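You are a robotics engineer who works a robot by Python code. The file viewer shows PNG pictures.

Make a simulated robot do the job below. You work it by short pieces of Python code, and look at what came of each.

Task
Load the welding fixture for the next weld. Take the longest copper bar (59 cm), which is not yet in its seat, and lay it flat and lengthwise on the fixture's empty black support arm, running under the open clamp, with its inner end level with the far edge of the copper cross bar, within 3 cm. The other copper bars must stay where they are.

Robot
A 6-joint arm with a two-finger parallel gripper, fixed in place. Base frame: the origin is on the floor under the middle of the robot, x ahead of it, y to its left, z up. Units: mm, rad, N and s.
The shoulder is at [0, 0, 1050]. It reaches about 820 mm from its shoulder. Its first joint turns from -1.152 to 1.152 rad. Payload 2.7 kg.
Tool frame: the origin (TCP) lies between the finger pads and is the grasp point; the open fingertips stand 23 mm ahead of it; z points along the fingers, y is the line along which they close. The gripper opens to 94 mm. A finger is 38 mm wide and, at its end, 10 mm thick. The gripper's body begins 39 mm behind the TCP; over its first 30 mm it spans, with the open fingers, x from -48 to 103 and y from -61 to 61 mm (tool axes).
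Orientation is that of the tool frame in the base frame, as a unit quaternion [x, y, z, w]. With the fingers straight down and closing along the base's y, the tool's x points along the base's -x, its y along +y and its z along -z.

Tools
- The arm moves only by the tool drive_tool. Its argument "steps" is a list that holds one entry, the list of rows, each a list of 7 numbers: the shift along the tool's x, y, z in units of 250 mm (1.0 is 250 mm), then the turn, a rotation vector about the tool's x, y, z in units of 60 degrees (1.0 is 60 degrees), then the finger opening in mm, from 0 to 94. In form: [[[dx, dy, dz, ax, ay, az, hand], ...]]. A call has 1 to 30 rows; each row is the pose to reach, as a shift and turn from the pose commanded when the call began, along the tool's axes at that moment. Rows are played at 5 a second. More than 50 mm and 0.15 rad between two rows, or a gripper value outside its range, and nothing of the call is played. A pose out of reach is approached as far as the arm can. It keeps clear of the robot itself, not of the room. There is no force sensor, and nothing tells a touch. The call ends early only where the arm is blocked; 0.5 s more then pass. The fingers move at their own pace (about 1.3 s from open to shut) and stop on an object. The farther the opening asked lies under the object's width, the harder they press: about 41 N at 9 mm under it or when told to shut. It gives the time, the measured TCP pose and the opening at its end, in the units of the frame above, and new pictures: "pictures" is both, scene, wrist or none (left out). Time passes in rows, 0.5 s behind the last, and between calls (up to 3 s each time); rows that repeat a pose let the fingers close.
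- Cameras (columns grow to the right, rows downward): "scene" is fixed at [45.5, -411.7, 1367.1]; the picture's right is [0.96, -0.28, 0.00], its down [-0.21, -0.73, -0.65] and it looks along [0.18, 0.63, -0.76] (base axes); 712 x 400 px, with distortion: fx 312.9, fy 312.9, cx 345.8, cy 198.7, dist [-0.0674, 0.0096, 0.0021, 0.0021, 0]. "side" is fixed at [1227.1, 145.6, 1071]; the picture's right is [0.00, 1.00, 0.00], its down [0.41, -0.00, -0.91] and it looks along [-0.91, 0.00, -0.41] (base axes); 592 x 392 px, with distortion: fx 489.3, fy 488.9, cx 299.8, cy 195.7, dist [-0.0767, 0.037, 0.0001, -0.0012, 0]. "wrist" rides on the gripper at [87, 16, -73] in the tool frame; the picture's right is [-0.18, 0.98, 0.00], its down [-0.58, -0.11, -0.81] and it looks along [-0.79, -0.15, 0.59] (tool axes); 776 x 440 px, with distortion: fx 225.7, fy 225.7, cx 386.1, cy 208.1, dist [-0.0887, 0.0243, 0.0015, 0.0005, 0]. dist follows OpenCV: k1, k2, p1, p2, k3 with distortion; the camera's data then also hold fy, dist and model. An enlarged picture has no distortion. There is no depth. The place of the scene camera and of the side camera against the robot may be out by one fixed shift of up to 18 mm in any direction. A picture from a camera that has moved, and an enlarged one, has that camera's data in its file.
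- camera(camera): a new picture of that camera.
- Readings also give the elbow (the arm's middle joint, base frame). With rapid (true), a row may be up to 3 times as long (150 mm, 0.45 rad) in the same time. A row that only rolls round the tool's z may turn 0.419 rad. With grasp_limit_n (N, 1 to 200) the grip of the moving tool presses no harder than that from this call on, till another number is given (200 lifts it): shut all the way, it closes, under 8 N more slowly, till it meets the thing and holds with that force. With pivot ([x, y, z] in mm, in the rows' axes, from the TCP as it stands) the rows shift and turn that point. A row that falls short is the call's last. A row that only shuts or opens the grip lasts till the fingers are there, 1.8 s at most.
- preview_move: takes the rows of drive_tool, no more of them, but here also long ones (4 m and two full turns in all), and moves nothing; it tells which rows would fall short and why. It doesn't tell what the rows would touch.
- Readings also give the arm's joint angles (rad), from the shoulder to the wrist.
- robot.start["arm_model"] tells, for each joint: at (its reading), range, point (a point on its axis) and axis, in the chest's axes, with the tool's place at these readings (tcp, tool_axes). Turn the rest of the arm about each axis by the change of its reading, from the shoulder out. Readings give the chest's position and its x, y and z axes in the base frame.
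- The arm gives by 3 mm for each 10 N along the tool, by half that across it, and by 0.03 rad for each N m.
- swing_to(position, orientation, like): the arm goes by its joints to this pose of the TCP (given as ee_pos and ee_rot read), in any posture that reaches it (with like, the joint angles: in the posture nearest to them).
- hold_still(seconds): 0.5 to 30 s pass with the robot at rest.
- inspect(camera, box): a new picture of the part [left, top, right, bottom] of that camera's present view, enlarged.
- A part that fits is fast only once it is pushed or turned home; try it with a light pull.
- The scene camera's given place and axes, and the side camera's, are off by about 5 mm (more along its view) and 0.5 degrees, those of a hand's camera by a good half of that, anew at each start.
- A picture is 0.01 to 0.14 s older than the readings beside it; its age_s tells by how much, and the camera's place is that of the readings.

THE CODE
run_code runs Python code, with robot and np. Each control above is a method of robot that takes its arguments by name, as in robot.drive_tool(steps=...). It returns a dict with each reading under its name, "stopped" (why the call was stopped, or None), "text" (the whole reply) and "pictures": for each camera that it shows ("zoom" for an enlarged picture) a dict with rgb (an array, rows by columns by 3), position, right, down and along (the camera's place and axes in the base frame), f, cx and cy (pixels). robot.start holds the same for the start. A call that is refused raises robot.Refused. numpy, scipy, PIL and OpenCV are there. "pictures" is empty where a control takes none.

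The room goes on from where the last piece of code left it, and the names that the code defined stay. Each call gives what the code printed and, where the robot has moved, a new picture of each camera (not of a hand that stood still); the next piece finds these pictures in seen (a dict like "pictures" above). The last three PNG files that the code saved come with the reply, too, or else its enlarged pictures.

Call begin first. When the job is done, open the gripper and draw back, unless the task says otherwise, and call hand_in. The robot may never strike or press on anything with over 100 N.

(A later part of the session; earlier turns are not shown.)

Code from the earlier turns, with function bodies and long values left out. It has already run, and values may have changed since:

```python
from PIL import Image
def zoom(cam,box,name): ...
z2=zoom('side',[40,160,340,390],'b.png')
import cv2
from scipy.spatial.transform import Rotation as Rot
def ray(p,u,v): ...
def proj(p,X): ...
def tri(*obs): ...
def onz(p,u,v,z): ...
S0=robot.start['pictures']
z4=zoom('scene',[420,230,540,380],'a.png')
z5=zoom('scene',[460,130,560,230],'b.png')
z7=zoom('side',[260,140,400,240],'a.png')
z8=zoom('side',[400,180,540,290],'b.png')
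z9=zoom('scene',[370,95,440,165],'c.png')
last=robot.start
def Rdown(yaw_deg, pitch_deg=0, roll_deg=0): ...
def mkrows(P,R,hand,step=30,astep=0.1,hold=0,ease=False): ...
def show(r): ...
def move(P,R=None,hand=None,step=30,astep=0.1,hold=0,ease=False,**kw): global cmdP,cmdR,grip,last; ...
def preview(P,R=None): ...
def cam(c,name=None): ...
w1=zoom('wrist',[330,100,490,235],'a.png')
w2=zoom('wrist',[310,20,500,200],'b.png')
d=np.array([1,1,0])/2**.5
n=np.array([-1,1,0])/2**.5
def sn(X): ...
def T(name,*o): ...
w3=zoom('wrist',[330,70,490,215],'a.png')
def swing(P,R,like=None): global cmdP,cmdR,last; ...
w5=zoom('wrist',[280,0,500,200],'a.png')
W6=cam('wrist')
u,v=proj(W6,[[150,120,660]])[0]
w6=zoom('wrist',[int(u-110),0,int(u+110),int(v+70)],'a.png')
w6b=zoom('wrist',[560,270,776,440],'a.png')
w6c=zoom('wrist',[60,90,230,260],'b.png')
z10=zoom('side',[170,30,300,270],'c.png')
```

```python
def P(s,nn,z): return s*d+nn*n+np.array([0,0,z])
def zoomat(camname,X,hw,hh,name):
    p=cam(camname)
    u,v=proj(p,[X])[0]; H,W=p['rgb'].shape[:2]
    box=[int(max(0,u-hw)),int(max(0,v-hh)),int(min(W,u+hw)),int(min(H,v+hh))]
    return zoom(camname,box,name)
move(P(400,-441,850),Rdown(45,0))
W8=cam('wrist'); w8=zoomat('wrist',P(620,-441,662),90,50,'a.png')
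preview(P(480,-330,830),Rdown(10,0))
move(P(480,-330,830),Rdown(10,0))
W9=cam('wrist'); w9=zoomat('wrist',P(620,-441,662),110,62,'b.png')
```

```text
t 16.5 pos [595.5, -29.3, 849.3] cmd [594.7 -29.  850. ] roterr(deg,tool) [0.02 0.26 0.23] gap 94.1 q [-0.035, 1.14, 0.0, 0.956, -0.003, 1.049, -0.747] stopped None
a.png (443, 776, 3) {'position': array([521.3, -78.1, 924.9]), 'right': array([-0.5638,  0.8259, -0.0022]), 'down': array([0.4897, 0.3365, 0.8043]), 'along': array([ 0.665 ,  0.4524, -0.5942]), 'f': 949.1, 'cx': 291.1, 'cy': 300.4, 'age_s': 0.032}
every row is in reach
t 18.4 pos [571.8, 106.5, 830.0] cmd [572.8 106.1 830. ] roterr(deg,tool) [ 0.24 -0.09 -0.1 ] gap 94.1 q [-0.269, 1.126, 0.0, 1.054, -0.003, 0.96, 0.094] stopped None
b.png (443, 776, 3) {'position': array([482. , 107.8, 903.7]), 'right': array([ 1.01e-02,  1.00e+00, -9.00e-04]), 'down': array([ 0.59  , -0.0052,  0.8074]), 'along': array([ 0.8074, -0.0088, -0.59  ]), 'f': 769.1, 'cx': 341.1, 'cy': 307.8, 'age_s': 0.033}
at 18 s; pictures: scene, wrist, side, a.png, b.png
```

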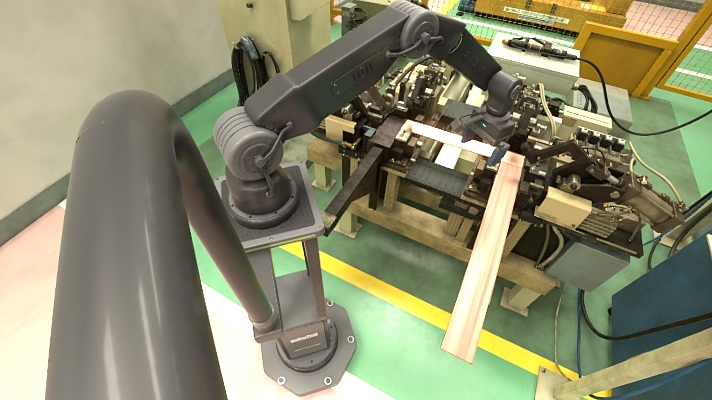

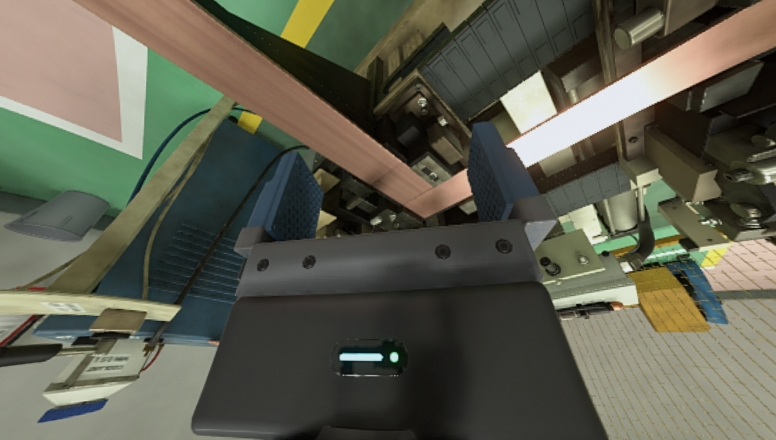

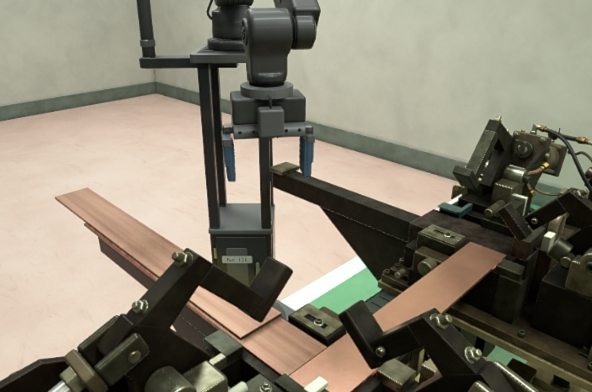

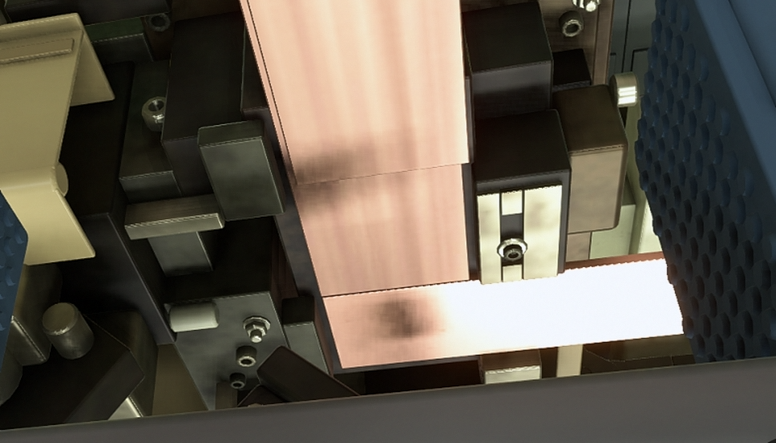

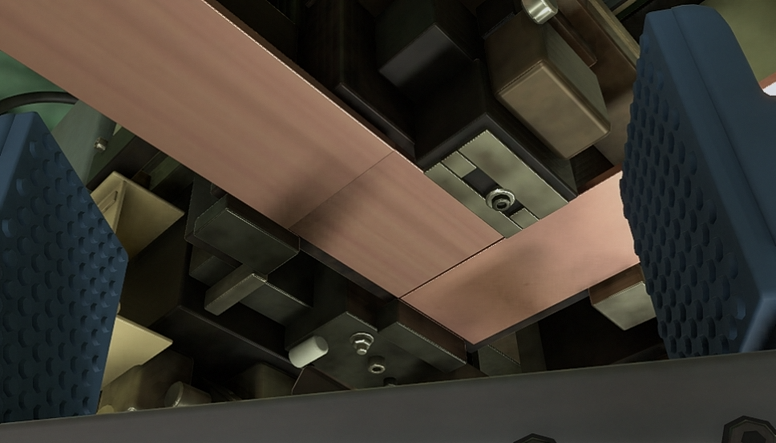

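```python
T('bar C',(w8,470,162),(w9,395,150));T('bar D',(w8,298,184),(w9,287,229))
T('cb r near',(w8,323,297),(w9,400,297));T('cb r far',(w8,342,368),(w9,474,345))
T('screw',(w8,512,250),(w9,500,201));T('g1',(w8,562,185),(w9,488,131));T('g2',(w8,477,195),(w9,424,174))
T('blk',(w8,280,213),(w9,299,250));T('blk2',(w8,262,137),(w9,226,207))
move(P(300,-330,800),Rdown(-45,0))
preview(P(290,-380,725),Rdown(-45,0))
move(P(290,-380,725),Rdown(-45,0))
W10=cam('wrist'); w10=zoomat('wrist',P(290,-420,660),90,50,'a.png')
w10b=zoomat('wrist',P(60,-430,660),110,62,'b.png')
w10c=zoomat('wrist',P(540,-430,660),90,50,'c.png')
```

```text
bar C [700.7 127.6 663. ] s,n,z [ 585.7 -405.2  663. ] [0.1, 0.1]
bar D [748.6  79.7 663.1] s,n,z [ 585.7 -473.   663.1] [0.2, 0.2]
cb r near [808.6 135.5 658.3] s,n,z [ 667.6 -476.   658.3] [0.2, 0.2]
cb r far [853.9 180.5 658.6] s,n,z [ 731.4 -476.2  658.6] [0.4, 0.4]
screw [725.8 174.3 668.2] s,n,z [ 636.5 -390.   668.2] [0.1, 0.1]
g1 [687.6 163.8 666.4] s,n,z [ 602.  -370.4  666.4] [0.4, 0.4]
g2 [710.7 140.1 666.5] s,n,z [ 601.6 -403.5  666.5] [0.4, 0.4]
blk [768.2  84.3 660.5] s,n,z [ 602.8 -483.6  660.5] [0.8, 0.8]
blk2 [734.1  53.4 663.5] s,n,z [ 556.8 -481.3  663.5] [0.4, 0.4]
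t 20.9 pos [446.0, -21.7, 798.6] cmd [445.5 -21.2 800. ] roterr(deg,tool) [-0.04 -0.11  0.18] gap 94.1 q [-0.061, 0.866, 0.0, 1.765, -0.002, 0.51, 0.848] stopped None
every row is in reach
t 22.1 pos [475.5, -64.2, 724.4] cmd [473.8 -63.6 725. ] roterr(deg,tool) [-0.15 -0.06 -0.18] gap 94.1 q [0.033, 1.119, 0.0, 1.529, 0.0, 0.494, 0.752] stopped None
a.png (443, 776, 3) {'position': array([424.7,   8.4, 796.3]), 'right': array([ 8.246e-01,  5.657e-01, -7.000e-04]), 'down': array([ 0.3354, -0.488 ,  0.8059]), 'along': array([ 0.4555, -0.6647, -0.5921]), 'f': 944.0, 'cx': 353.5, 'cy': 408.0, 'age_s': 0.036}
b.png (443, 776, 3) {'position': array([424.7,   8.4, 796.3]), 'right': array([ 8.246e-01,  5.657e-01, -7.000e-04]), 'down': array([ 0.3354, -0.488 ,  0.8059]), 'along': array([ 0.4555, -0.6647, -0.5921]), 'f': 714.4, 'cx': 1082.1, 'cy': 238.0, 'age_s': 0.036}
c.png (443, 776, 3) {'position': array([424.7,   8.4, 796.3]), 'right': array([ 8.246e-01,  5.657e-01, -7.000e-04]), 'down': array([ 0.3354, -0.488 ,  0.8059]), 'along': array([ 0.4555, -0.6647, -0.5921]), 'f': 908.8, 'cx': -1000.4, 'cy': 559.9, 'age_s': 0.036}
at 22 s; pictures: scene, wrist, side, a.png, b.png, c.png
```

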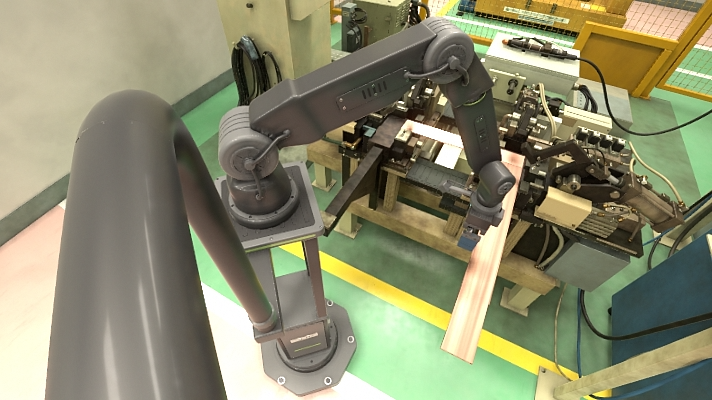

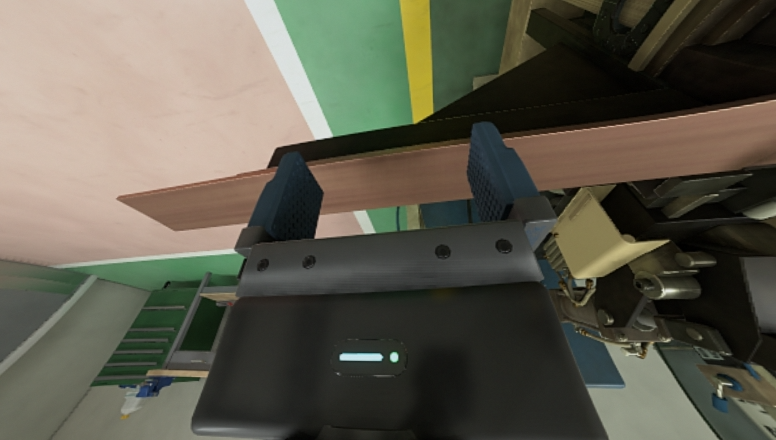

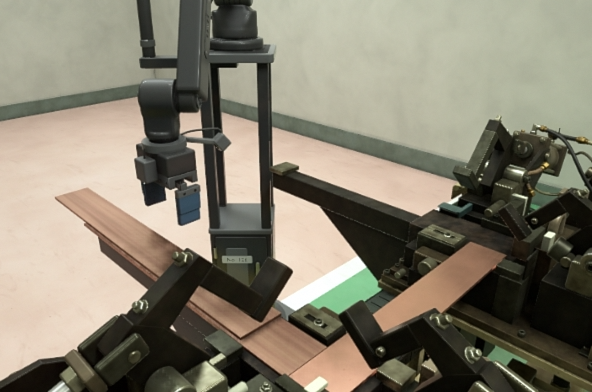

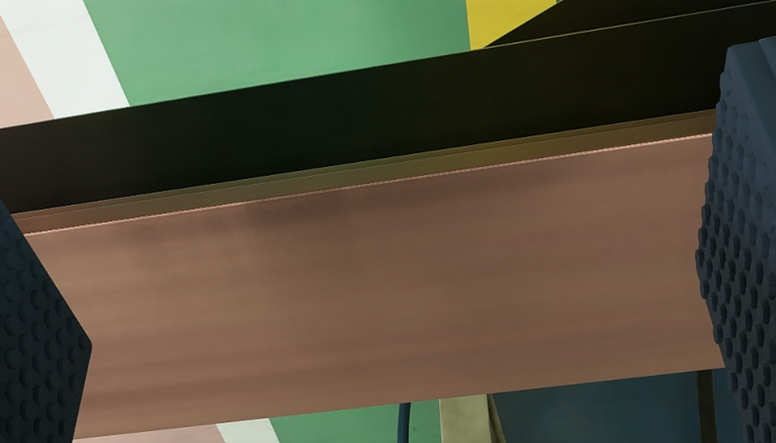

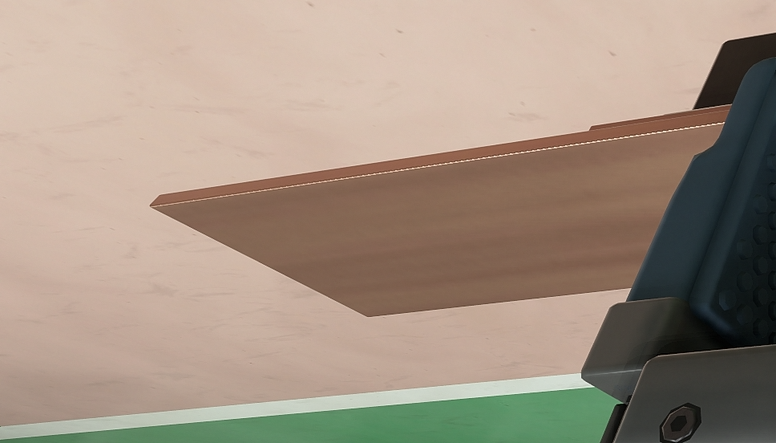

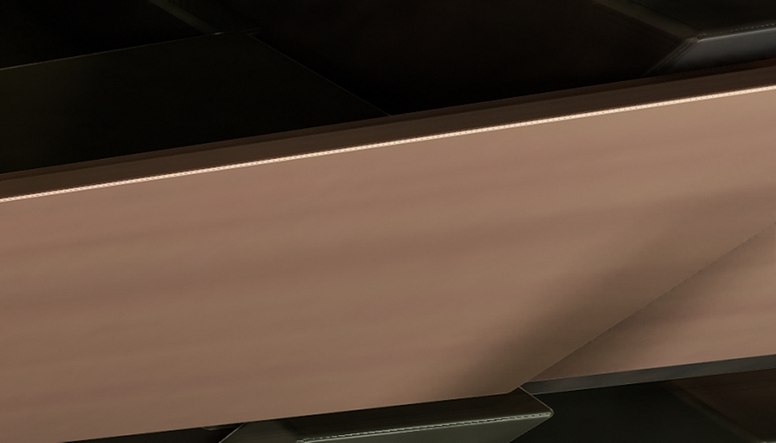

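```python
def onn(p,u,v,nn):
    o,r=ray(p,u,v);return sn(o+r*(nn-o@n)/(r@n))
e=sn(onz(w10,400,177.5,663));print(e,sn(onz(w10,400,403,663)))
print(onn(w10,400,161,e[1]),onn(w10,400,154,e[1]))
print('outer',sn(onz(w10b,150,206,663)),sn(onz(w10b,368,317,663)),onn(w10b,160,194,sn(onz(w10b,150,206,663))[1]))
T('A',(w10b,150,206),(w6c,317,43));T('B',(w10b,368,317),(w6c,228,106))
move(P(200,-400,800),Rdown(0,0))
preview(P(60,-470,760),Rdown(45,35))
move(P(60,-470,760),Rdown(45,35))
W11=cam('wrist'); w11=zoomat('wrist',P(30,-440,660),110,62,'a.png')
```

```text
[ 293.9 -405.7  663. ] [ 284.1 -472.8  663. ]
[ 294.  -405.7  658.5] [ 294.1 -405.7  656.5]
outer [   3.3 -406.4  663. ] [   3.  -473.1  663. ] [   2.4 -406.4  658.2]
A [ 278.6 -309.   651.7] s,n,z [ -21.5 -415.5  651.7] [0.4, 0.4]
B [ 327.8 -366.1  649.1] s,n,z [ -27.1 -490.7  649.1] [0.7, 0.7]
t 24.2 pos [423.0, -141.8, 799.1] cmd [ 424.3 -141.4  800. ] roterr(deg,tool) [ 0.11 -0.23  0.  ] gap 94.1 q [0.215, 0.86, 0.0, 1.768, 0.002, 0.508, -0.216] stopped None
every row is in reach
t 26.7 pos [374.2, -291.1, 760.0] cmd [ 374.8 -289.9  760. ] roterr(deg,tool) [ 0.06 -0.1  -0.1 ] gap 94.1 q [0.391, 1.124, 0.0, 1.573, -0.763, 0.869, -0.552] stopped None
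a.png (443, 776, 3) {'position': array([ 341.3, -299.5,  869.5]), 'right': array([-0.5892,  0.8012, -0.1047]), 'down': array([0.7397, 0.587 , 0.3291]), 'along': array([ 0.3251,  0.1164, -0.9385]), 'f': 745.5, 'cx': 248.3, 'cy': 502.3, 'age_s': 0.039}
at 27 s; pictures: scene, wrist, side, a.png
```

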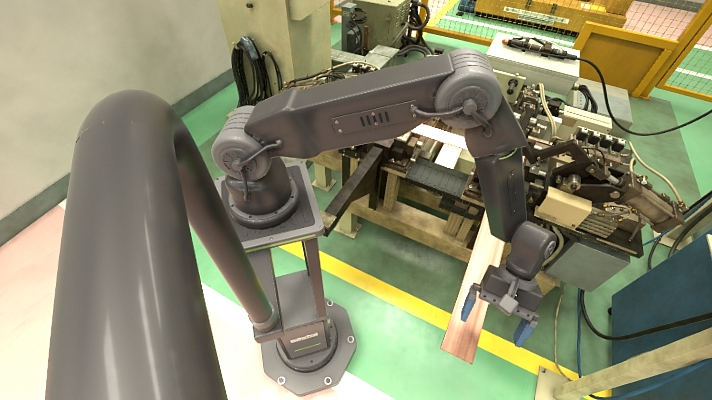

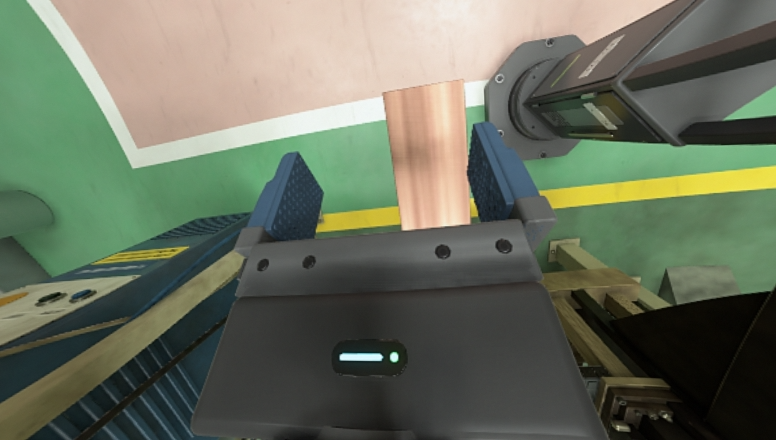

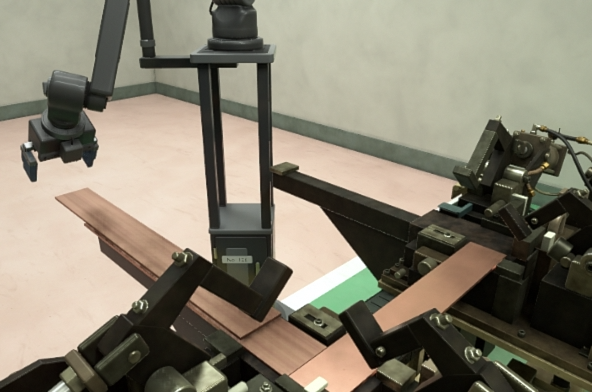

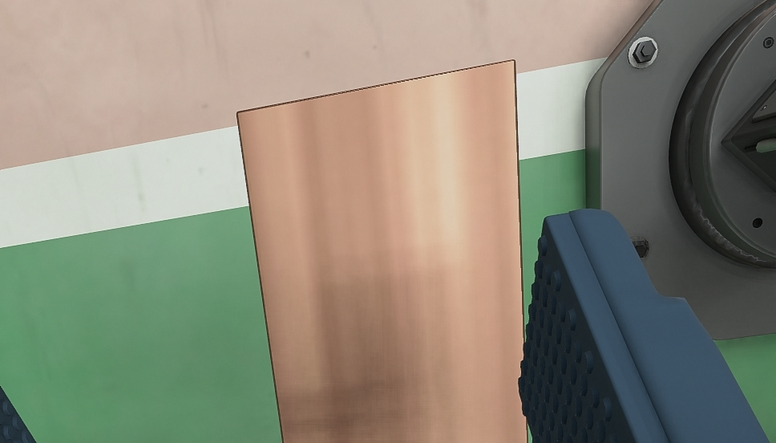

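```python
from scipy.optimize import least_squares
OBS={
'cb near':[(w1,356,293),(w2,331,224),(w3,330,269),(z8,295,219)],
'cb far':[(w1,368,357),(w2,347,305),(w3,342,316),(z8,425,267)],
'screw':[(w1,308,275),(w2,281,188),(w3,286,262),(z8,212,190),(z9,349,213)],
'teal':[(w1,490,211),(w2,448,96),(w3,453,203),(w6b,640,318)],
'clamp1':[(w1,469,311),(w2,423,161),(w3,431,309)],
'clamp2':[(w1,386,381),(w2,339,219),(w3,360,381)],
'guide near':[(w1,329,216),(w2,293,106),(w3,301,215),(z8,160,157)],
'pad1':[(w5,332,49),(w6,297,164),(z7,60,108)],
'pad2':[(w5,429,26),(w6,429,76),(z7,124,85)],
'pad3':[(w5,437,107),(w6,496,162),(z7,174,102)],
'pad4':[(w5,341,128),(w6,360,250),(z7,110,125)],
'table L':[(w6b,225,227),(w1,315,123),(w3,284,131),(z8,79,151),(z9,268,300)],
'table R':[(w6b,448,114),(w1,495,95),(w3,457,99),(z8,163,104),(z9,147,260)],
'arm L':[(w6b,238,167),(w1,353,90),(w3,321,95),(z9,231,310)],
'arm R':[(w6b,331,121),(w1,436,77),(w3,401,82),(z9,179,292)],
'teal1':[(w6b,499,162),(w1,486,127),(w3,451,133)],
'teal2':[(w6b,574,126),(w1,542,121),(w3,503,127)],
'A':[(w10b,150,206),(w6c,317,43),(w11,515,60),(z2,127,47),(z4,250,305)],
'B':[(w10b,368,317),(w6c,228,106),(w11,237,112),(z2,70,62),(z4,333,349)],
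'C':[(w8,470,162),(w9,395,150),(z2,453,256),(z5,296,181)],
'D':[(w8,298,184),(w9,287,229),(z2,385,299)],
'cbr near':[(w8,323,297),(w9,400,297),(z5,403,152)],
'cbr far':[(w8,342,368),(w9,474,345),(z5,410,108)],
'screw r':[(w8,512,250),(w9,500,201),(z5,291,131),(z2,514,270)],
'g1':[(w8,562,185),(w9,488,131),(z5,259,153)],
'g2':[(w8,477,195),(w9,424,174),(z5,298,164)],
}
def kind(p):
    if np.allclose(p['position'],S0['side']['position']): return 'side'
    if np.allclose(p['position'],S0['scene']['position']): return 'scene'
    return 'wrist'
def corr(p,dl):
    Rm=np.stack([p['right'],p['down'],p['along']],1)
    R2=Rm@Rot.from_rotvec(dl[3:]).as_matrix()
    q=dict(p);q['position']=np.array(p['position'])+Rm@dl[:3];q['right'],q['down'],q['along']=R2.T
    return q
def bundle(OBS):
    names=list(OBS);views={}
    for k in names:
        for p,u,v in OBS[k]:
            if kind(p)=='wrist': views.setdefault(tuple(p['position']),len(views))
    X0=np.array([tri(*OBS[k])[0] for k in names])
    ki={'wrist':0,'side':1,'scene':2}
    nv=len(views)
    def f(x):
        D=x[:18].reshape(3,6);V=x[18:18+6*nv].reshape(nv,6);X=x[18+6*nv:].reshape(-1,3)
        res=[]
        for i,k in enumerate(names):
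            for p,u,v in OBS[k]:
                kd=kind(p);dl=D[ki[kd]].copy()
                if kd=='wrist': dl=dl+V[views[tuple(p['position'])]]
                dl[3:]*=1e-3
                res+=list((proj(corr(p,dl),X[i])[0]-[u,v])/1.2)
        res+=list(D[0]/[2,2,3,4,4,4])+list(D[1]/[10,10,12,8,8,8])+list(D[2]/[10,10,12,8,8,8])+list((V/[.5,.5,.5,2,2,2]).ravel())
        return np.array(res)
    x=np.r_[np.zeros(18+6*nv),X0.ravel()]
    s=least_squares(f,x,loss='soft_l1')
    D=s.x[:18].reshape(3,6).copy();print(D.round(2),s.cost,len(s.fun))
    cov=np.linalg.inv(s.jac.T@s.jac);sd=np.sqrt(np.diag(cov));print('sd',sd[:6].round(2))
    X=s.x[18+6*nv:].reshape(-1,3);j=0
    for i,k in enumerate(names):
        m=len(OBS[k])*2
        print(k,sn(X[i]),sd[18+6*nv+3*i:][:3].round(1),np.abs(s.fun[j:j+m]).max().round(1));j+=m
    print(s.x[18:18+6*nv].reshape(nv,6).round(1))
    D[:,3:]*=1e-3
    return {k:D[i] for k,i in ki.items()},dict(zip(names,X))
CAL,PT=bundle(OBS)
```

```text
[[-0.93  2.27 -5.04 -0.88 -0.63  1.39]
 [ 0.13 -0.13 12.59 -3.5   5.05 -2.84]
 [-9.35 -1.19  2.23 -7.73  7.12  2.36]] 22.73158666014627 264
sd [1.   1.1  0.82 3.2  2.01 2.01]
cb near [667.7 -44.5 660.4] [1.1 1.1 1.3] 0.4
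cb far [730.9 -45.3 661.4] [1.2 1.2 1.4] 0.8
screw [634.7 -67.1 672.2] [1.  1.  1.3] 0.6
teal [607.9  31.  668.3] [1.  1.4 1.3] 0.7
clamp1 [609.5  12.6 729.9] [1.  1.2 1.5] 0.8
clamp2 [610.9 -27.2 763.8] [1.1 1.1 1.4] 0.7
guide near [596.5 -49.6 669.4] [1.  1.  1.2] 0.7
pad1 [154.  -36.8 653. ] [1.6 1.1 1.8] 0.6
pad2 [154.7  17.6 653.7] [1.9 1.1 1.9] 1.2
pad3 [198.5  17.2 654.1] [1.6 1.  1.8] 0.6
pad4 [198.2 -36.9 654.1] [1.4 1.  1.6] 0.7
table L [550.2 -48.5 655.4] [0.9 1.  1.2] 1.0
table R [550.6  34.4 654.7] [0.9 1.2 1.2] 1.4
arm L [542.5 -28.8 645.4] [1.  1.3 1.6] 0.5
arm R [544.6   9.  643.1] [1.  1.5 1.7] 1.8
teal1 [559.6  29.6 666.1] [1.  1.7 1.7] 1.5
teal2 [559.5  53.5 666.9] [0.9 1.6 1.4] 0.2
A [  -4.1 -405.7  664.8] [0.8 1.  1.3] 0.3
B [  -4.4 -473.9  664.9] [0.8 1.  1.4] 0.4
C [ 584.3 -404.8  666.4] [1.2 1.  1.6] 0.4
D [ 584.6 -473.2  666.1] [1.4 1.  1.6] 0.4
cbr near [ 666.9 -476.3  661.9] [2.3 1.3 2.2] 1.9
cbr far [ 730.1 -475.9  662.4] [2.8 1.6 2.4] 1.2
screw r [ 634.7 -389.3  672.5] [1.3 1.1 1.6] 0.8
g1 [ 600.8 -369.9  669.7] [1.4 1.2 1.9] 1.6
g2 [ 600.2 -402.9  670.1] [1.5 1.2 1.8] 1.1
[[ 0.   0.2  0.  -0.7  0.1  0.1]
 [ 0.2 -0.  -0.1  0.2  0.7  0.7]
 [-0.1 -0.  -0.  -0.3 -0.7  0. ]
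 [-0.   0.2  0.1 -1.  -0.3  0.9]
 [-0.2  0.  -0.   0.2 -0.7 -0.8]
 [-0.   0.  -0.  -0.  -0.3 -0. ]
 [-0.2 -0.1  0.   0.2 -0.5 -0.2]
 [ 0.2 -0.1 -0.1  0.5  1.7 -0.1]
 [ 0.  -0.1  0.   0.6  0.2 -0.2]]
at 27 s; pictures: none, as the robot has not moved
```

```python
def C(p): return corr(p,CAL[kind(p)])
move(P(290,-439.4,770),Rdown(45,0))
move(P(290,-439.4,700),Rdown(45,0),hand=50,step=15,hold=3)
print(sn(last['ee_pos']))
W12=cam('wrist'); w12=zoom('wrist',[290,100,510,240],'a.png')
s12=zoomat('side',P(290,-439,670),50,33,'b.png')
c12=zoomat('scene',P(290,-439,670),55,31,'c.png')
```

```text
t 28.8 pos [516.9, -104.6, 769.7] cmd [ 515.8 -105.6  770. ] roterr(deg,tool) [-0.06 -0.15 -0.03] gap 94.1 q [0.11, 1.103, 0.0, 1.342, 0.003, 0.698, -0.901] stopped None
t 30.5 pos [516.6, -107.3, 699.1] cmd [ 515.8 -105.6  700. ] roterr(deg,tool) [-0.06 -0.15 -0.03] gap 49.6 q [0.113, 1.281, 0.0, 1.23, 0.005, 0.63, -0.904] stopped None
[ 289.4 -441.2  699.1]
a.png (443, 776, 3) {'position': array([ 442.8, -157.8,  773.1]), 'right': array([-0.5656,  0.8246,  0.0026]), 'down': array([0.4878, 0.332 , 0.8073]), 'along': array([ 0.6649,  0.4579, -0.5901]), 'f': 684.0, 'cx': 342.8, 'cy': 343.2, 'age_s': 0.041}
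b.png (393, 592, 3) {'position': array([1227.1,  145.6, 1071. ]), 'right': array([0.0026, 1.    , 0.    ]), 'down': array([ 0.4072, -0.0011, -0.9133]), 'along': array([-0.9133,  0.0024, -0.4072]), 'f': 2832.2, 'cx': 1182.5, 'cy': -69.2, 'age_s': 0.015}
c.png (398, 712, 3) {'position': array([  45.5, -411.7, 1367.1]), 'right': array([ 0.9609, -0.277 ,  0.    ]), 'down': array([-0.2094, -0.7265, -0.6544]), 'along': array([ 0.1813,  0.6288, -0.7561]), 'f': 1942.4, 'cx': -530.6, 'cy': -125.5, 'age_s': 0.049}
at 31 s; pictures: scene, wrist, side, a.png, b.png, c.png
```

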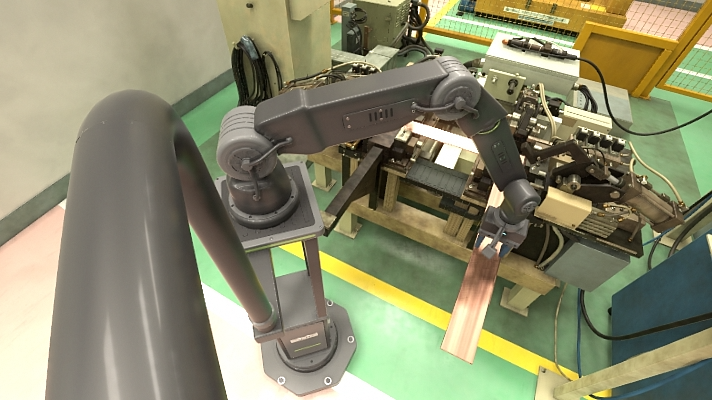

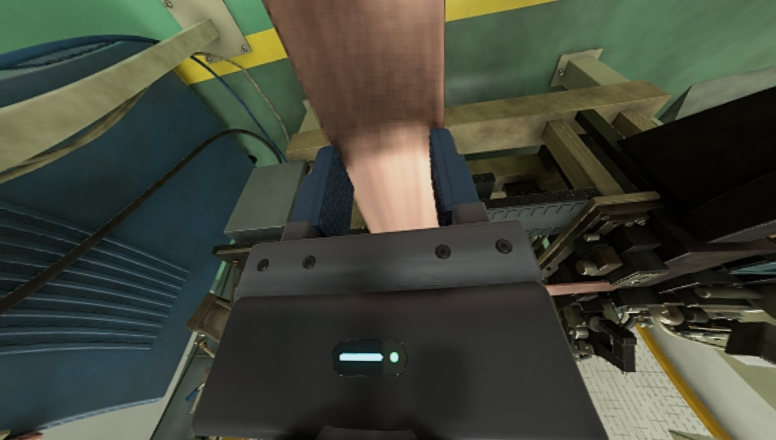

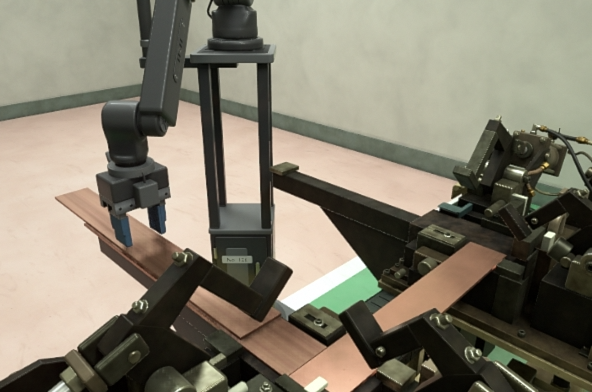

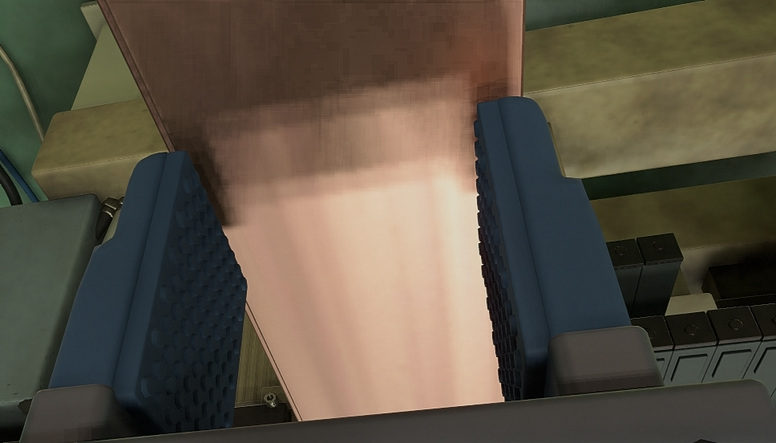

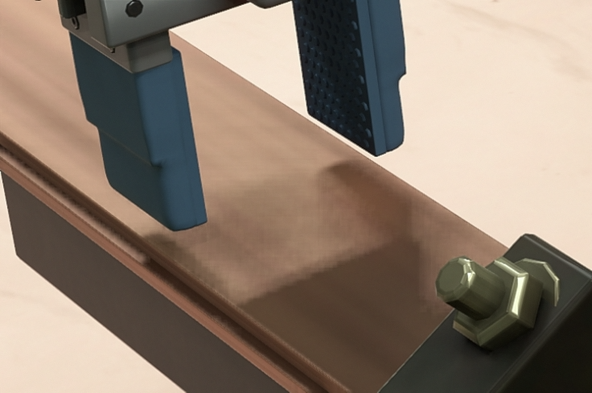

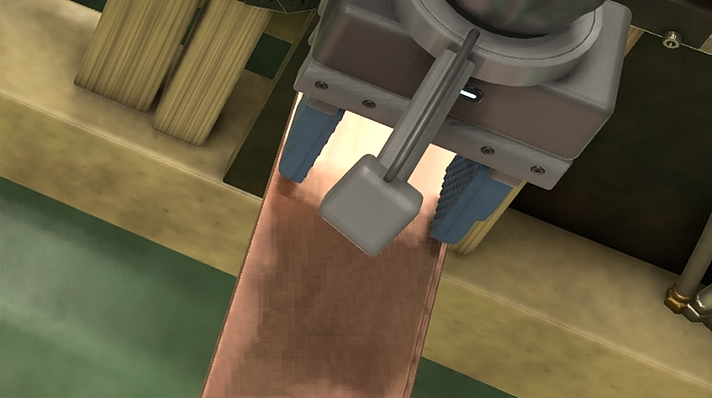

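```python
move(P(290,-439.4,695),Rdown(45,0),hand=36,step=5,hold=2)
u,v=proj(S0['side'],[P(290,-439,680)])[0]
BOX=[int(u-50),int(v-40),int(u+50),int(v+26)]
def sz(): return robot.inspect(camera='side',box=BOX)['pictures']['zoom']
ref=sz(); Image.fromarray(ref['rgb']).save('a.png'); print(ref['f'])
```

```text
t 31.2 pos [516.0, -105.7, 694.9] cmd [ 515.8 -105.6  695. ] roterr(deg,tool) [-0.06 -0.15 -0.03] gap 36.1 q [0.113, 1.293, 0.0, 1.225, 0.005, 0.623, -0.904] stopped None
2834.5
at 31 s; pictures: scene, wrist, side, a.png
```

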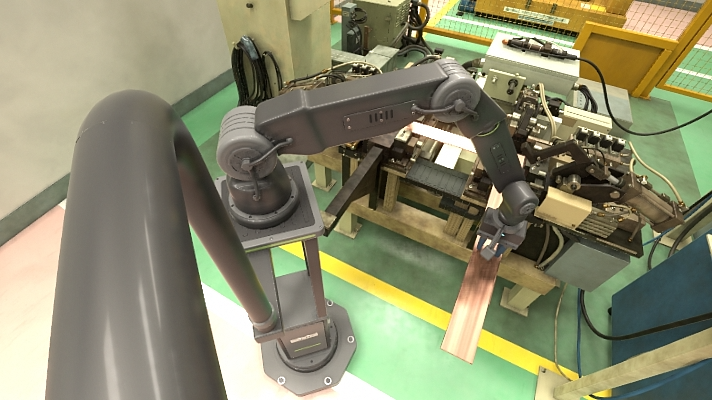

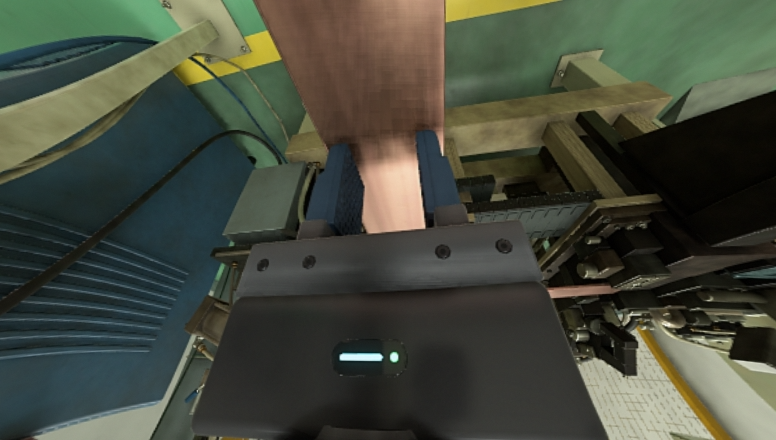

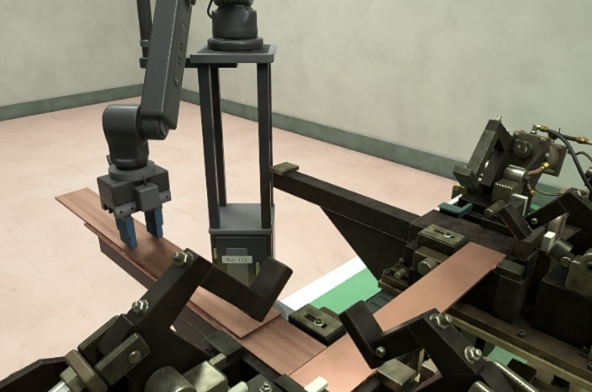

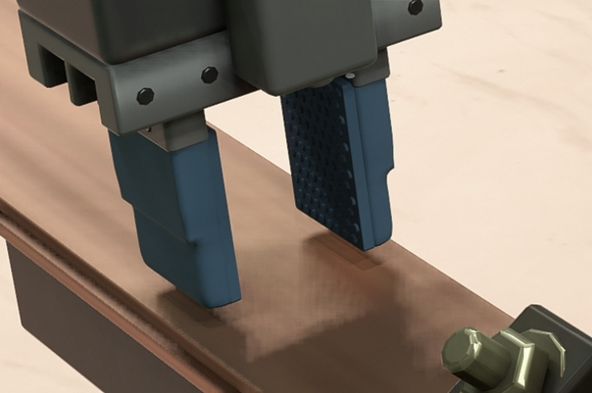

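```python
def g(p): return cv2.cvtColor(p['rgb'],cv2.COLOR_RGB2GRAY).astype(np.float32)
def track(a,b,box):
    l,t,r,bt=box
    m=cv2.matchTemplate(g(b),g(a)[t:bt,l:r],cv2.TM_CCOEFF_NORMED)
    y,x=np.unravel_index(m.argmax(),m.shape)
    def sub(a,b,c): return 0.5*(a-c)/(a-2*b+c)
    return np.array([x+sub(*m[y,x-1:x+2])-l,y+sub(*m[y-1:y+2,x])-t]),m.max()
pxmm=(proj(C(ref),[P(310,-450,720)])-proj(C(ref),[P(310,-450,721)]))[0];print(pxmm)
log=[]
for z in np.arange(694,683.9,-1):
    move(P(290,-439.4,z),hold=1)
    im=sz(); dd,sc=track(ref,im,(105,55,235,150))
    dz=dd[1]/pxmm[1]
    print('   cmd drop',695-z,'seen drop',round(dz,2),dd.round(2),round(sc,3))
    log.append((z,dz))
    if (695-z)-dz>1.8: break
Image.fromarray(im['rgb']).save('a.png')
wt=zoom('wrist',[290,100,510,240],'b.png')
move(P(290,-439.4,695),hold=1)
im2=sz();print(track(ref,im2,(105,55,235,150)))
```

```text
[0.48920205 3.33495187]
t 31.7 pos [516.6, -105.3, 693.6] cmd [ 515.8 -105.6  694. ] roterr(deg,tool) [-0.06 -0.15 -0.03] gap 36.1 q [0.11, 1.297, 0.0, 1.223, 0.005, 0.623, -0.902] stopped None
   cmd drop 1.0 seen drop 1.15 [3.78 3.82] 0.994
t 32.2 pos [516.2, -106.1, 693.5] cmd [ 515.8 -105.6  693. ] roterr(deg,tool) [-0.06 -0.15 -0.03] gap 36.1 q [0.11, 1.3, 0.0, 1.22, 0.005, 0.623, -0.902] stopped None
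   cmd drop 2.0 seen drop 2.21 [4.69 7.37] 0.981
t 32.8 pos [515.7, -105.9, 691.9] cmd [ 515.8 -105.6  692. ] roterr(deg,tool) [-0.21 -0.09 -0.03] gap 36.1 q [0.11, 1.302, 0.0, 1.223, 0.005, 0.618, -0.902] stopped None
   cmd drop 3.0 seen drop 3.33 [ 7.46 11.1 ] 0.977
t 33.3 pos [515.6, -104.9, 691.1] cmd [ 515.8 -105.6  691. ] roterr(deg,tool) [-0.21 -0.09 -0.03] gap 36.1 q [0.11, 1.304, 0.0, 1.222, 0.005, 0.618, -0.902] stopped None
   cmd drop 4.0 seen drop 4.24 [ 8.3  14.15] 0.972
t 33.8 pos [515.7, -104.9, 691.1] cmd [ 515.8 -105.6  690. ] roterr(deg,tool) [-0.06 -0.15 -0.03] gap 36.1 q [0.11, 1.304, 0.0, 1.222, 0.005, 0.618, -0.902] stopped None
   cmd drop 5.0 seen drop 4.27 [ 8.18 14.25] 0.972
t 34.3 pos [515.7, -105.6, 688.4] cmd [ 515.8 -105.6  689. ] roterr(deg,tool) [-0.21 -0.09 -0.03] gap 36.1 q [0.11, 1.307, 0.0, 1.218, 0.005, 0.616, -0.902] stopped None
   cmd drop 6.0 seen drop 5.38 [ 8.86 17.93] 0.965
t 34.8 pos [515.9, -105.3, 687.5] cmd [ 515.8 -105.6  688. ] roterr(deg,tool) [-0.21 -0.09 -0.03] gap 36.1 q [0.11, 1.311, 0.0, 1.216, 0.005, 0.616, -0.902] stopped None
   cmd drop 7.0 seen drop 6.41 [ 9.7  21.39] 0.952
t 35.3 pos [516.2, -105.1, 687.4] cmd [ 515.8 -105.6  687. ] roterr(deg,tool) [-0.11 -0.04 -0.03] gap 36.1 q [0.11, 1.311, 0.0, 1.216, 0.002, 0.616, -0.897] stopped None
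   cmd drop 8.0 seen drop 6.62 [10.03 22.09] 0.958
t 35.8 pos [516.3, -105.1, 687.4] cmd [ 515.8 -105.6  686. ] roterr(deg,tool) [ 0.    0.   -0.03] gap 36.1 q [0.108, 1.311, 0.0, 1.216, 0.0, 0.614, -0.895] stopped None
   cmd drop 9.0 seen drop 6.7 [10.27 22.34] 0.954
b.png (443, 776, 3) {'position': array([ 441.2, -155.3,  762.1]), 'right': array([-5.652e-01,  8.249e-01, -1.000e-04]), 'down': array([0.4876, 0.3341, 0.8067]), 'along': array([ 0.6655,  0.456 , -0.591 ]), 'f': 684.0, 'cx': 342.8, 'cy': 343.2, 'age_s': 0.045}
t 36.4 pos [516.0, -104.7, 694.6] cmd [ 515.8 -105.6  695. ] roterr(deg,tool) [ 0.    0.   -0.03] gap 36.1 q [0.108, 1.292, 0.0, 1.232, 0.002, 0.618, -0.895] stopped None
(array([ 7.57628521, -0.63286453]), np.float32(0.97948605))
at 36 s; pictures: scene, wrist, side, a.png, b.png
```

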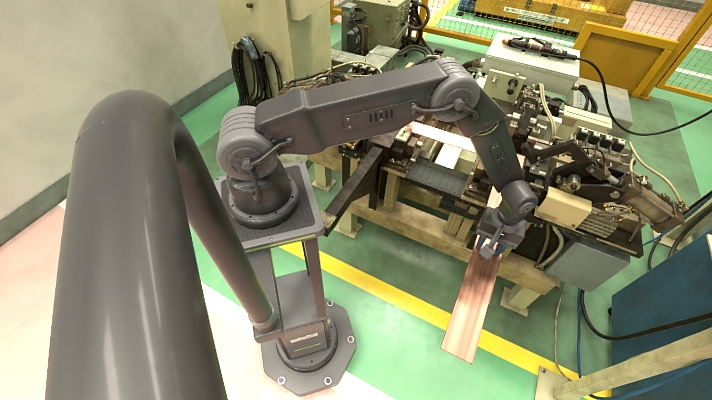

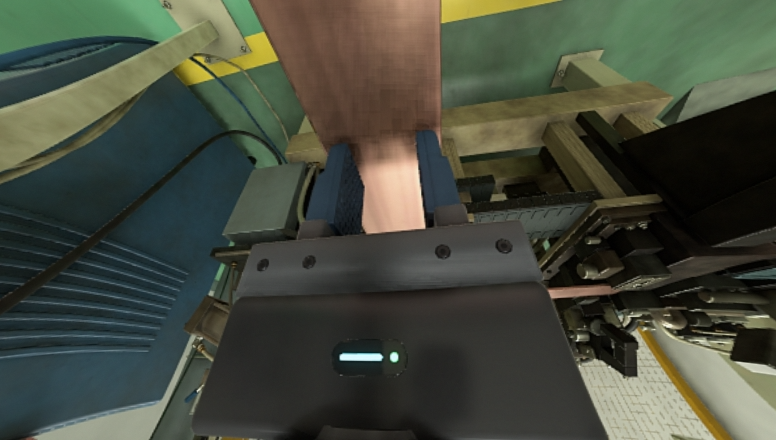

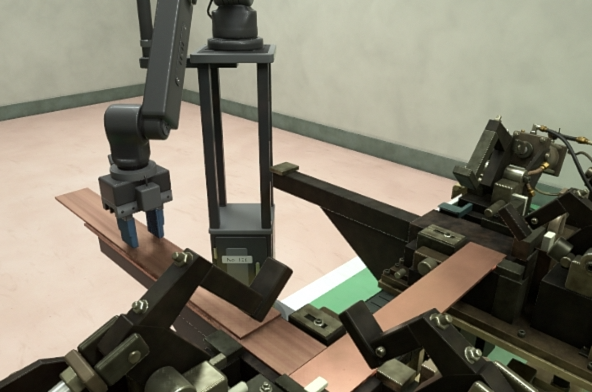

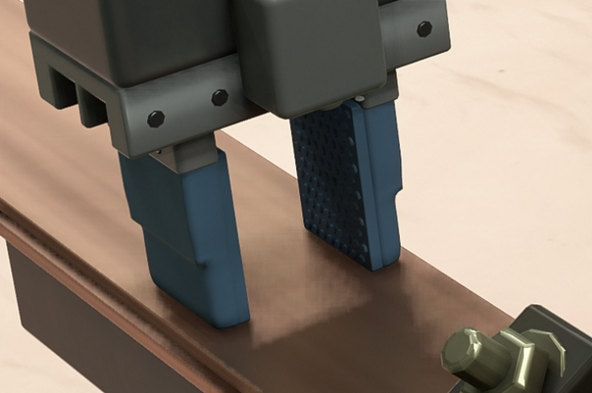

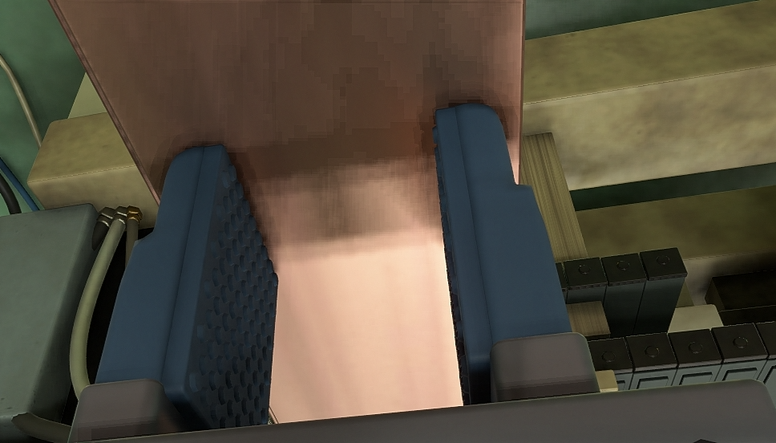

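```python
e=sn(onz(C(w10),400,177.5,665.5));print(e, onn(C(w10),400,161,e[1]))
e=sn(onz(C(w10b),150,206,665));print(e,onn(C(w10b),160,194,e[1]))
touch=im
move(P(290.2,-439.6,695),hand=84,hold=4)
move(P(290.2,-439.6,686),step=3,hold=1)
TB=(120,80,245,135)
def depth():
    i=sz(); dd,sc=track(touch,i,TB); print('   depth below touch',round(dd[1]/pxmm[1],2),dd.round(2),round(sc,3)); return i
i=depth()
move(P(290.2,-439.6,684),step=1,hold=1)
i=depth(); Image.fromarray(i['rgb']).save('a.png')
wt2=zoom('wrist',[290,100,510,240],'b.png')
c13=zoomat('scene',P(290,-439,670),55,31,'c.png')
```

```text
[ 293.2 -405.   665.5] [ 293.3 -405.   660.9]
[  -3.5 -405.5  665. ] [  -4.1 -405.5  660.2]
t 38.4 pos [515.6, -105.1, 695.4] cmd [ 516.  -105.6  695. ] roterr(deg,tool) [ 0.    0.   -0.03] gap 83.9 q [0.108, 1.29, 0.0, 1.234, 0.002, 0.62, -0.895] stopped None
t 39.4 pos [515.5, -104.6, 686.0] cmd [ 516.  -105.6  686. ] roterr(deg,tool) [-0.11 -0.04 -0.03] gap 83.9 q [0.108, 1.316, 0.0, 1.211, 0.002, 0.614, -0.897] stopped None
   depth below touch 2.2 [1.48 7.35] 0.953
t 40.4 pos [515.6, -106.0, 683.7] cmd [ 516.  -105.6  684. ] roterr(deg,tool) [-0.11 -0.04 -0.03] gap 83.9 q [0.11, 1.323, 0.0, 1.204, 0.002, 0.614, -0.897] stopped None
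   depth below touch 4.61 [-0.78 15.37] 0.92
b.png (443, 776, 3) {'position': array([ 441.7, -155.6,  757.3]), 'right': array([-0.5645,  0.8254,  0.0012]), 'down': array([0.4886, 0.333 , 0.8064]), 'along': array([ 0.6652,  0.4558, -0.5914]), 'f': 684.0, 'cx': 342.8, 'cy': 343.2, 'age_s': 0.015}
c.png (398, 712, 3) {'position': array([  45.5, -411.7, 1367.1]), 'right': array([ 0.9609, -0.277 ,  0.    ]), 'down': array([-0.2094, -0.7265, -0.6544]), 'along': array([ 0.1813,  0.6288, -0.7561]), 'f': 1942.4, 'cx': -530.6, 'cy': -125.5, 'age_s': 0.022}
at 40 s; pictures: scene, wrist, side, a.png, b.png, c.png
```

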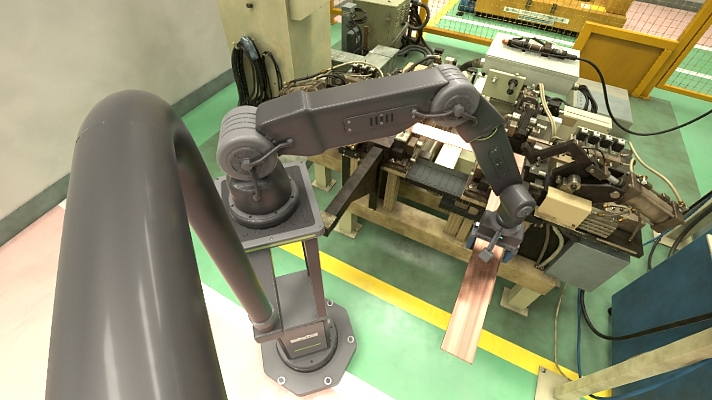

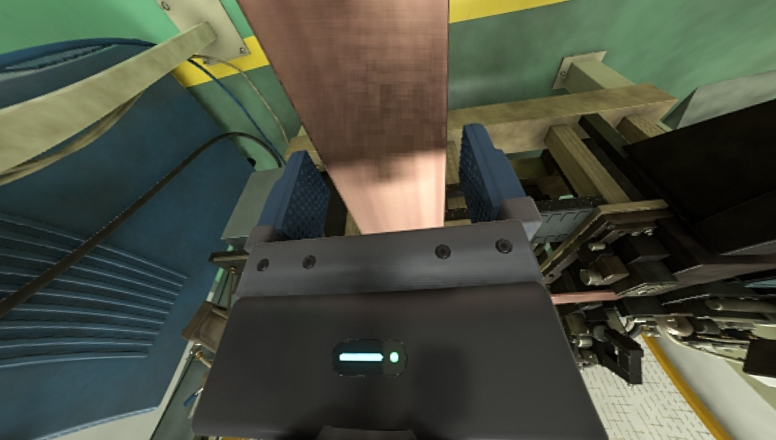

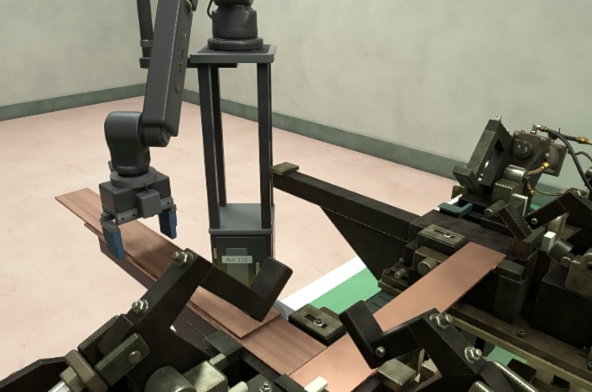

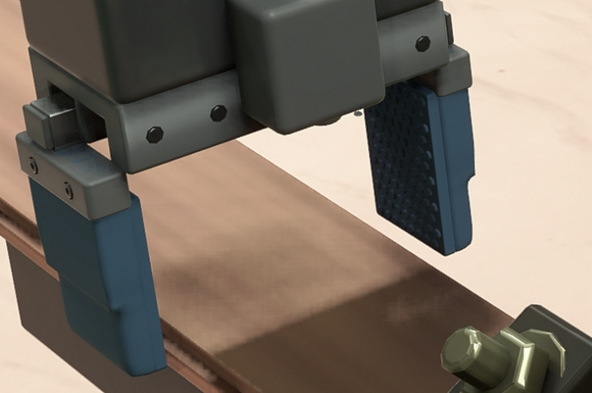

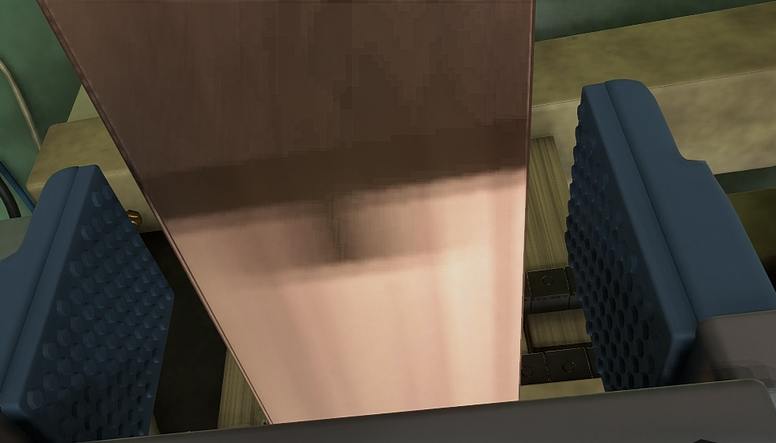

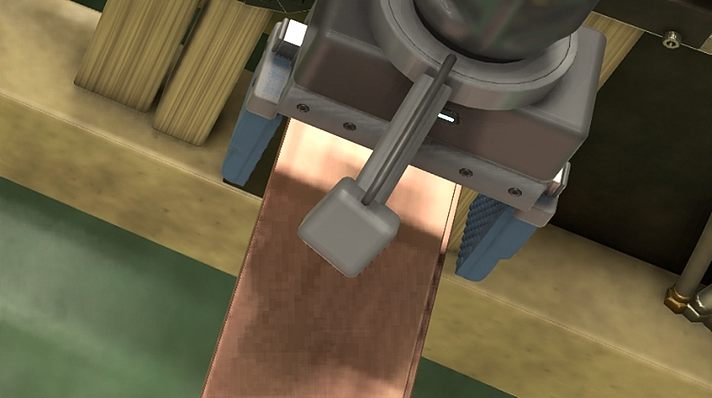

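```python
def edge(p,row,x0,x1,sign):
    im=cv2.GaussianBlur(p['rgb'].astype(np.float32),(0,0),0.8)
    f=(im[row,:,0]-im[row,:,1])/(im[row,:,0]+im[row,:,1]+1)
    gr=np.gradient(f)*sign
    x=x0+gr[x0:x1].argmax(); a,b,c=gr[x-1:x+2]
    return x+0.5*(a-c)/(a-2*b+c)
def toolframe(p):
    q=dict(p); W=S0['wrist']
    q['position']=np.array([87,16,-73.]); R0=Rot.from_quat(robot.start['ee_rot']).inv()
    for k in('right','down','along'): q[k]=R0.apply(W[k])
    return corr(q,CAL['wrist'])
def widths(p,zt):
    q=toolframe(p); L=[];Rr=[]
    for row in range(6,70,4):
        xl=edge(p,row,10,130,1); xr=edge(p,row,500,560,-1)
        L.append(onz_(q,xl,row,zt+4.7));Rr.append(onz_(q,xr,row,zt))
    return np.median(L,0),np.median(Rr,0)
def onz_(p,u,v,z):
    o,r=ray(p,u,v);return o+r*(z-o[2])/r[2]
for p,zs in((wt,[22,23,24]),(wt2,[18,19,20])):
    for zt in zs:
        a,b=widths(p,zt);print(zt,a.round(2),b.round(2),round(b[1]-a[1],2))
```

```text
22 [ 39.87 -38.75  26.7 ] [29.11 32.49 22.  ] 71.25
23 [ 39.39 -39.27  27.7 ] [28.51 32.66 23.  ] 71.94
24 [ 38.91 -39.79  28.7 ] [27.9  32.83 24.  ] 72.62
18 [ 42.09 -38.33  22.7 ] [31.3  33.16 18.  ] 71.5
19 [ 41.61 -38.87  23.7 ] [30.69 33.35 19.  ] 72.22
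20 [ 41.14 -39.4   24.7 ] [30.07 33.53 20.  ] 72.93
at 40 s; pictures: none, as the robot has not moved
```

```python
move(P(290.2,-440.0,684.6),hand=78,step=1,hold=2)
i=depth(); Image.fromarray(i['rgb']).save('a.png')
wt3=zoom('wrist',[290,100,510,240],'b.png')
for zt in (18,19,20):
    a,b=widths(wt3,zt);print(zt,a.round(2),b.round(2),round(b[1]-a[1],2))
```

```text
t 41.6 pos [517.9, -106.5, 685.7] cmd [ 516.3 -105.9  684.6] roterr(deg,tool) [ 0.    0.   -0.03] gap 78.0 q [0.112, 1.323, 0.0, 1.201, 0.002, 0.618, -0.899] stopped None
   depth below touch 4.13 [-4.82 13.76] 0.92
b.png (443, 776, 3) {'position': array([ 442. , -156.4,  757.7]), 'right': array([-0.5652,  0.825 ,  0.0011]), 'down': array([0.4879, 0.3331, 0.8068]), 'along': array([ 0.6653,  0.4566, -0.5908]), 'f': 684.0, 'cx': 342.8, 'cy': 343.2, 'age_s': 0.016}
18 [ 41.8  -36.76  22.7 ] [31.15 33.98 18.  ] 70.74
19 [ 41.32 -37.28  23.7 ] [30.53 34.17 19.  ] 71.45
20 [ 40.84 -37.8   24.7 ] [29.92 34.36 20.  ] 72.16
at 42 s; pictures: scene, wrist, side, a.png, b.png
```

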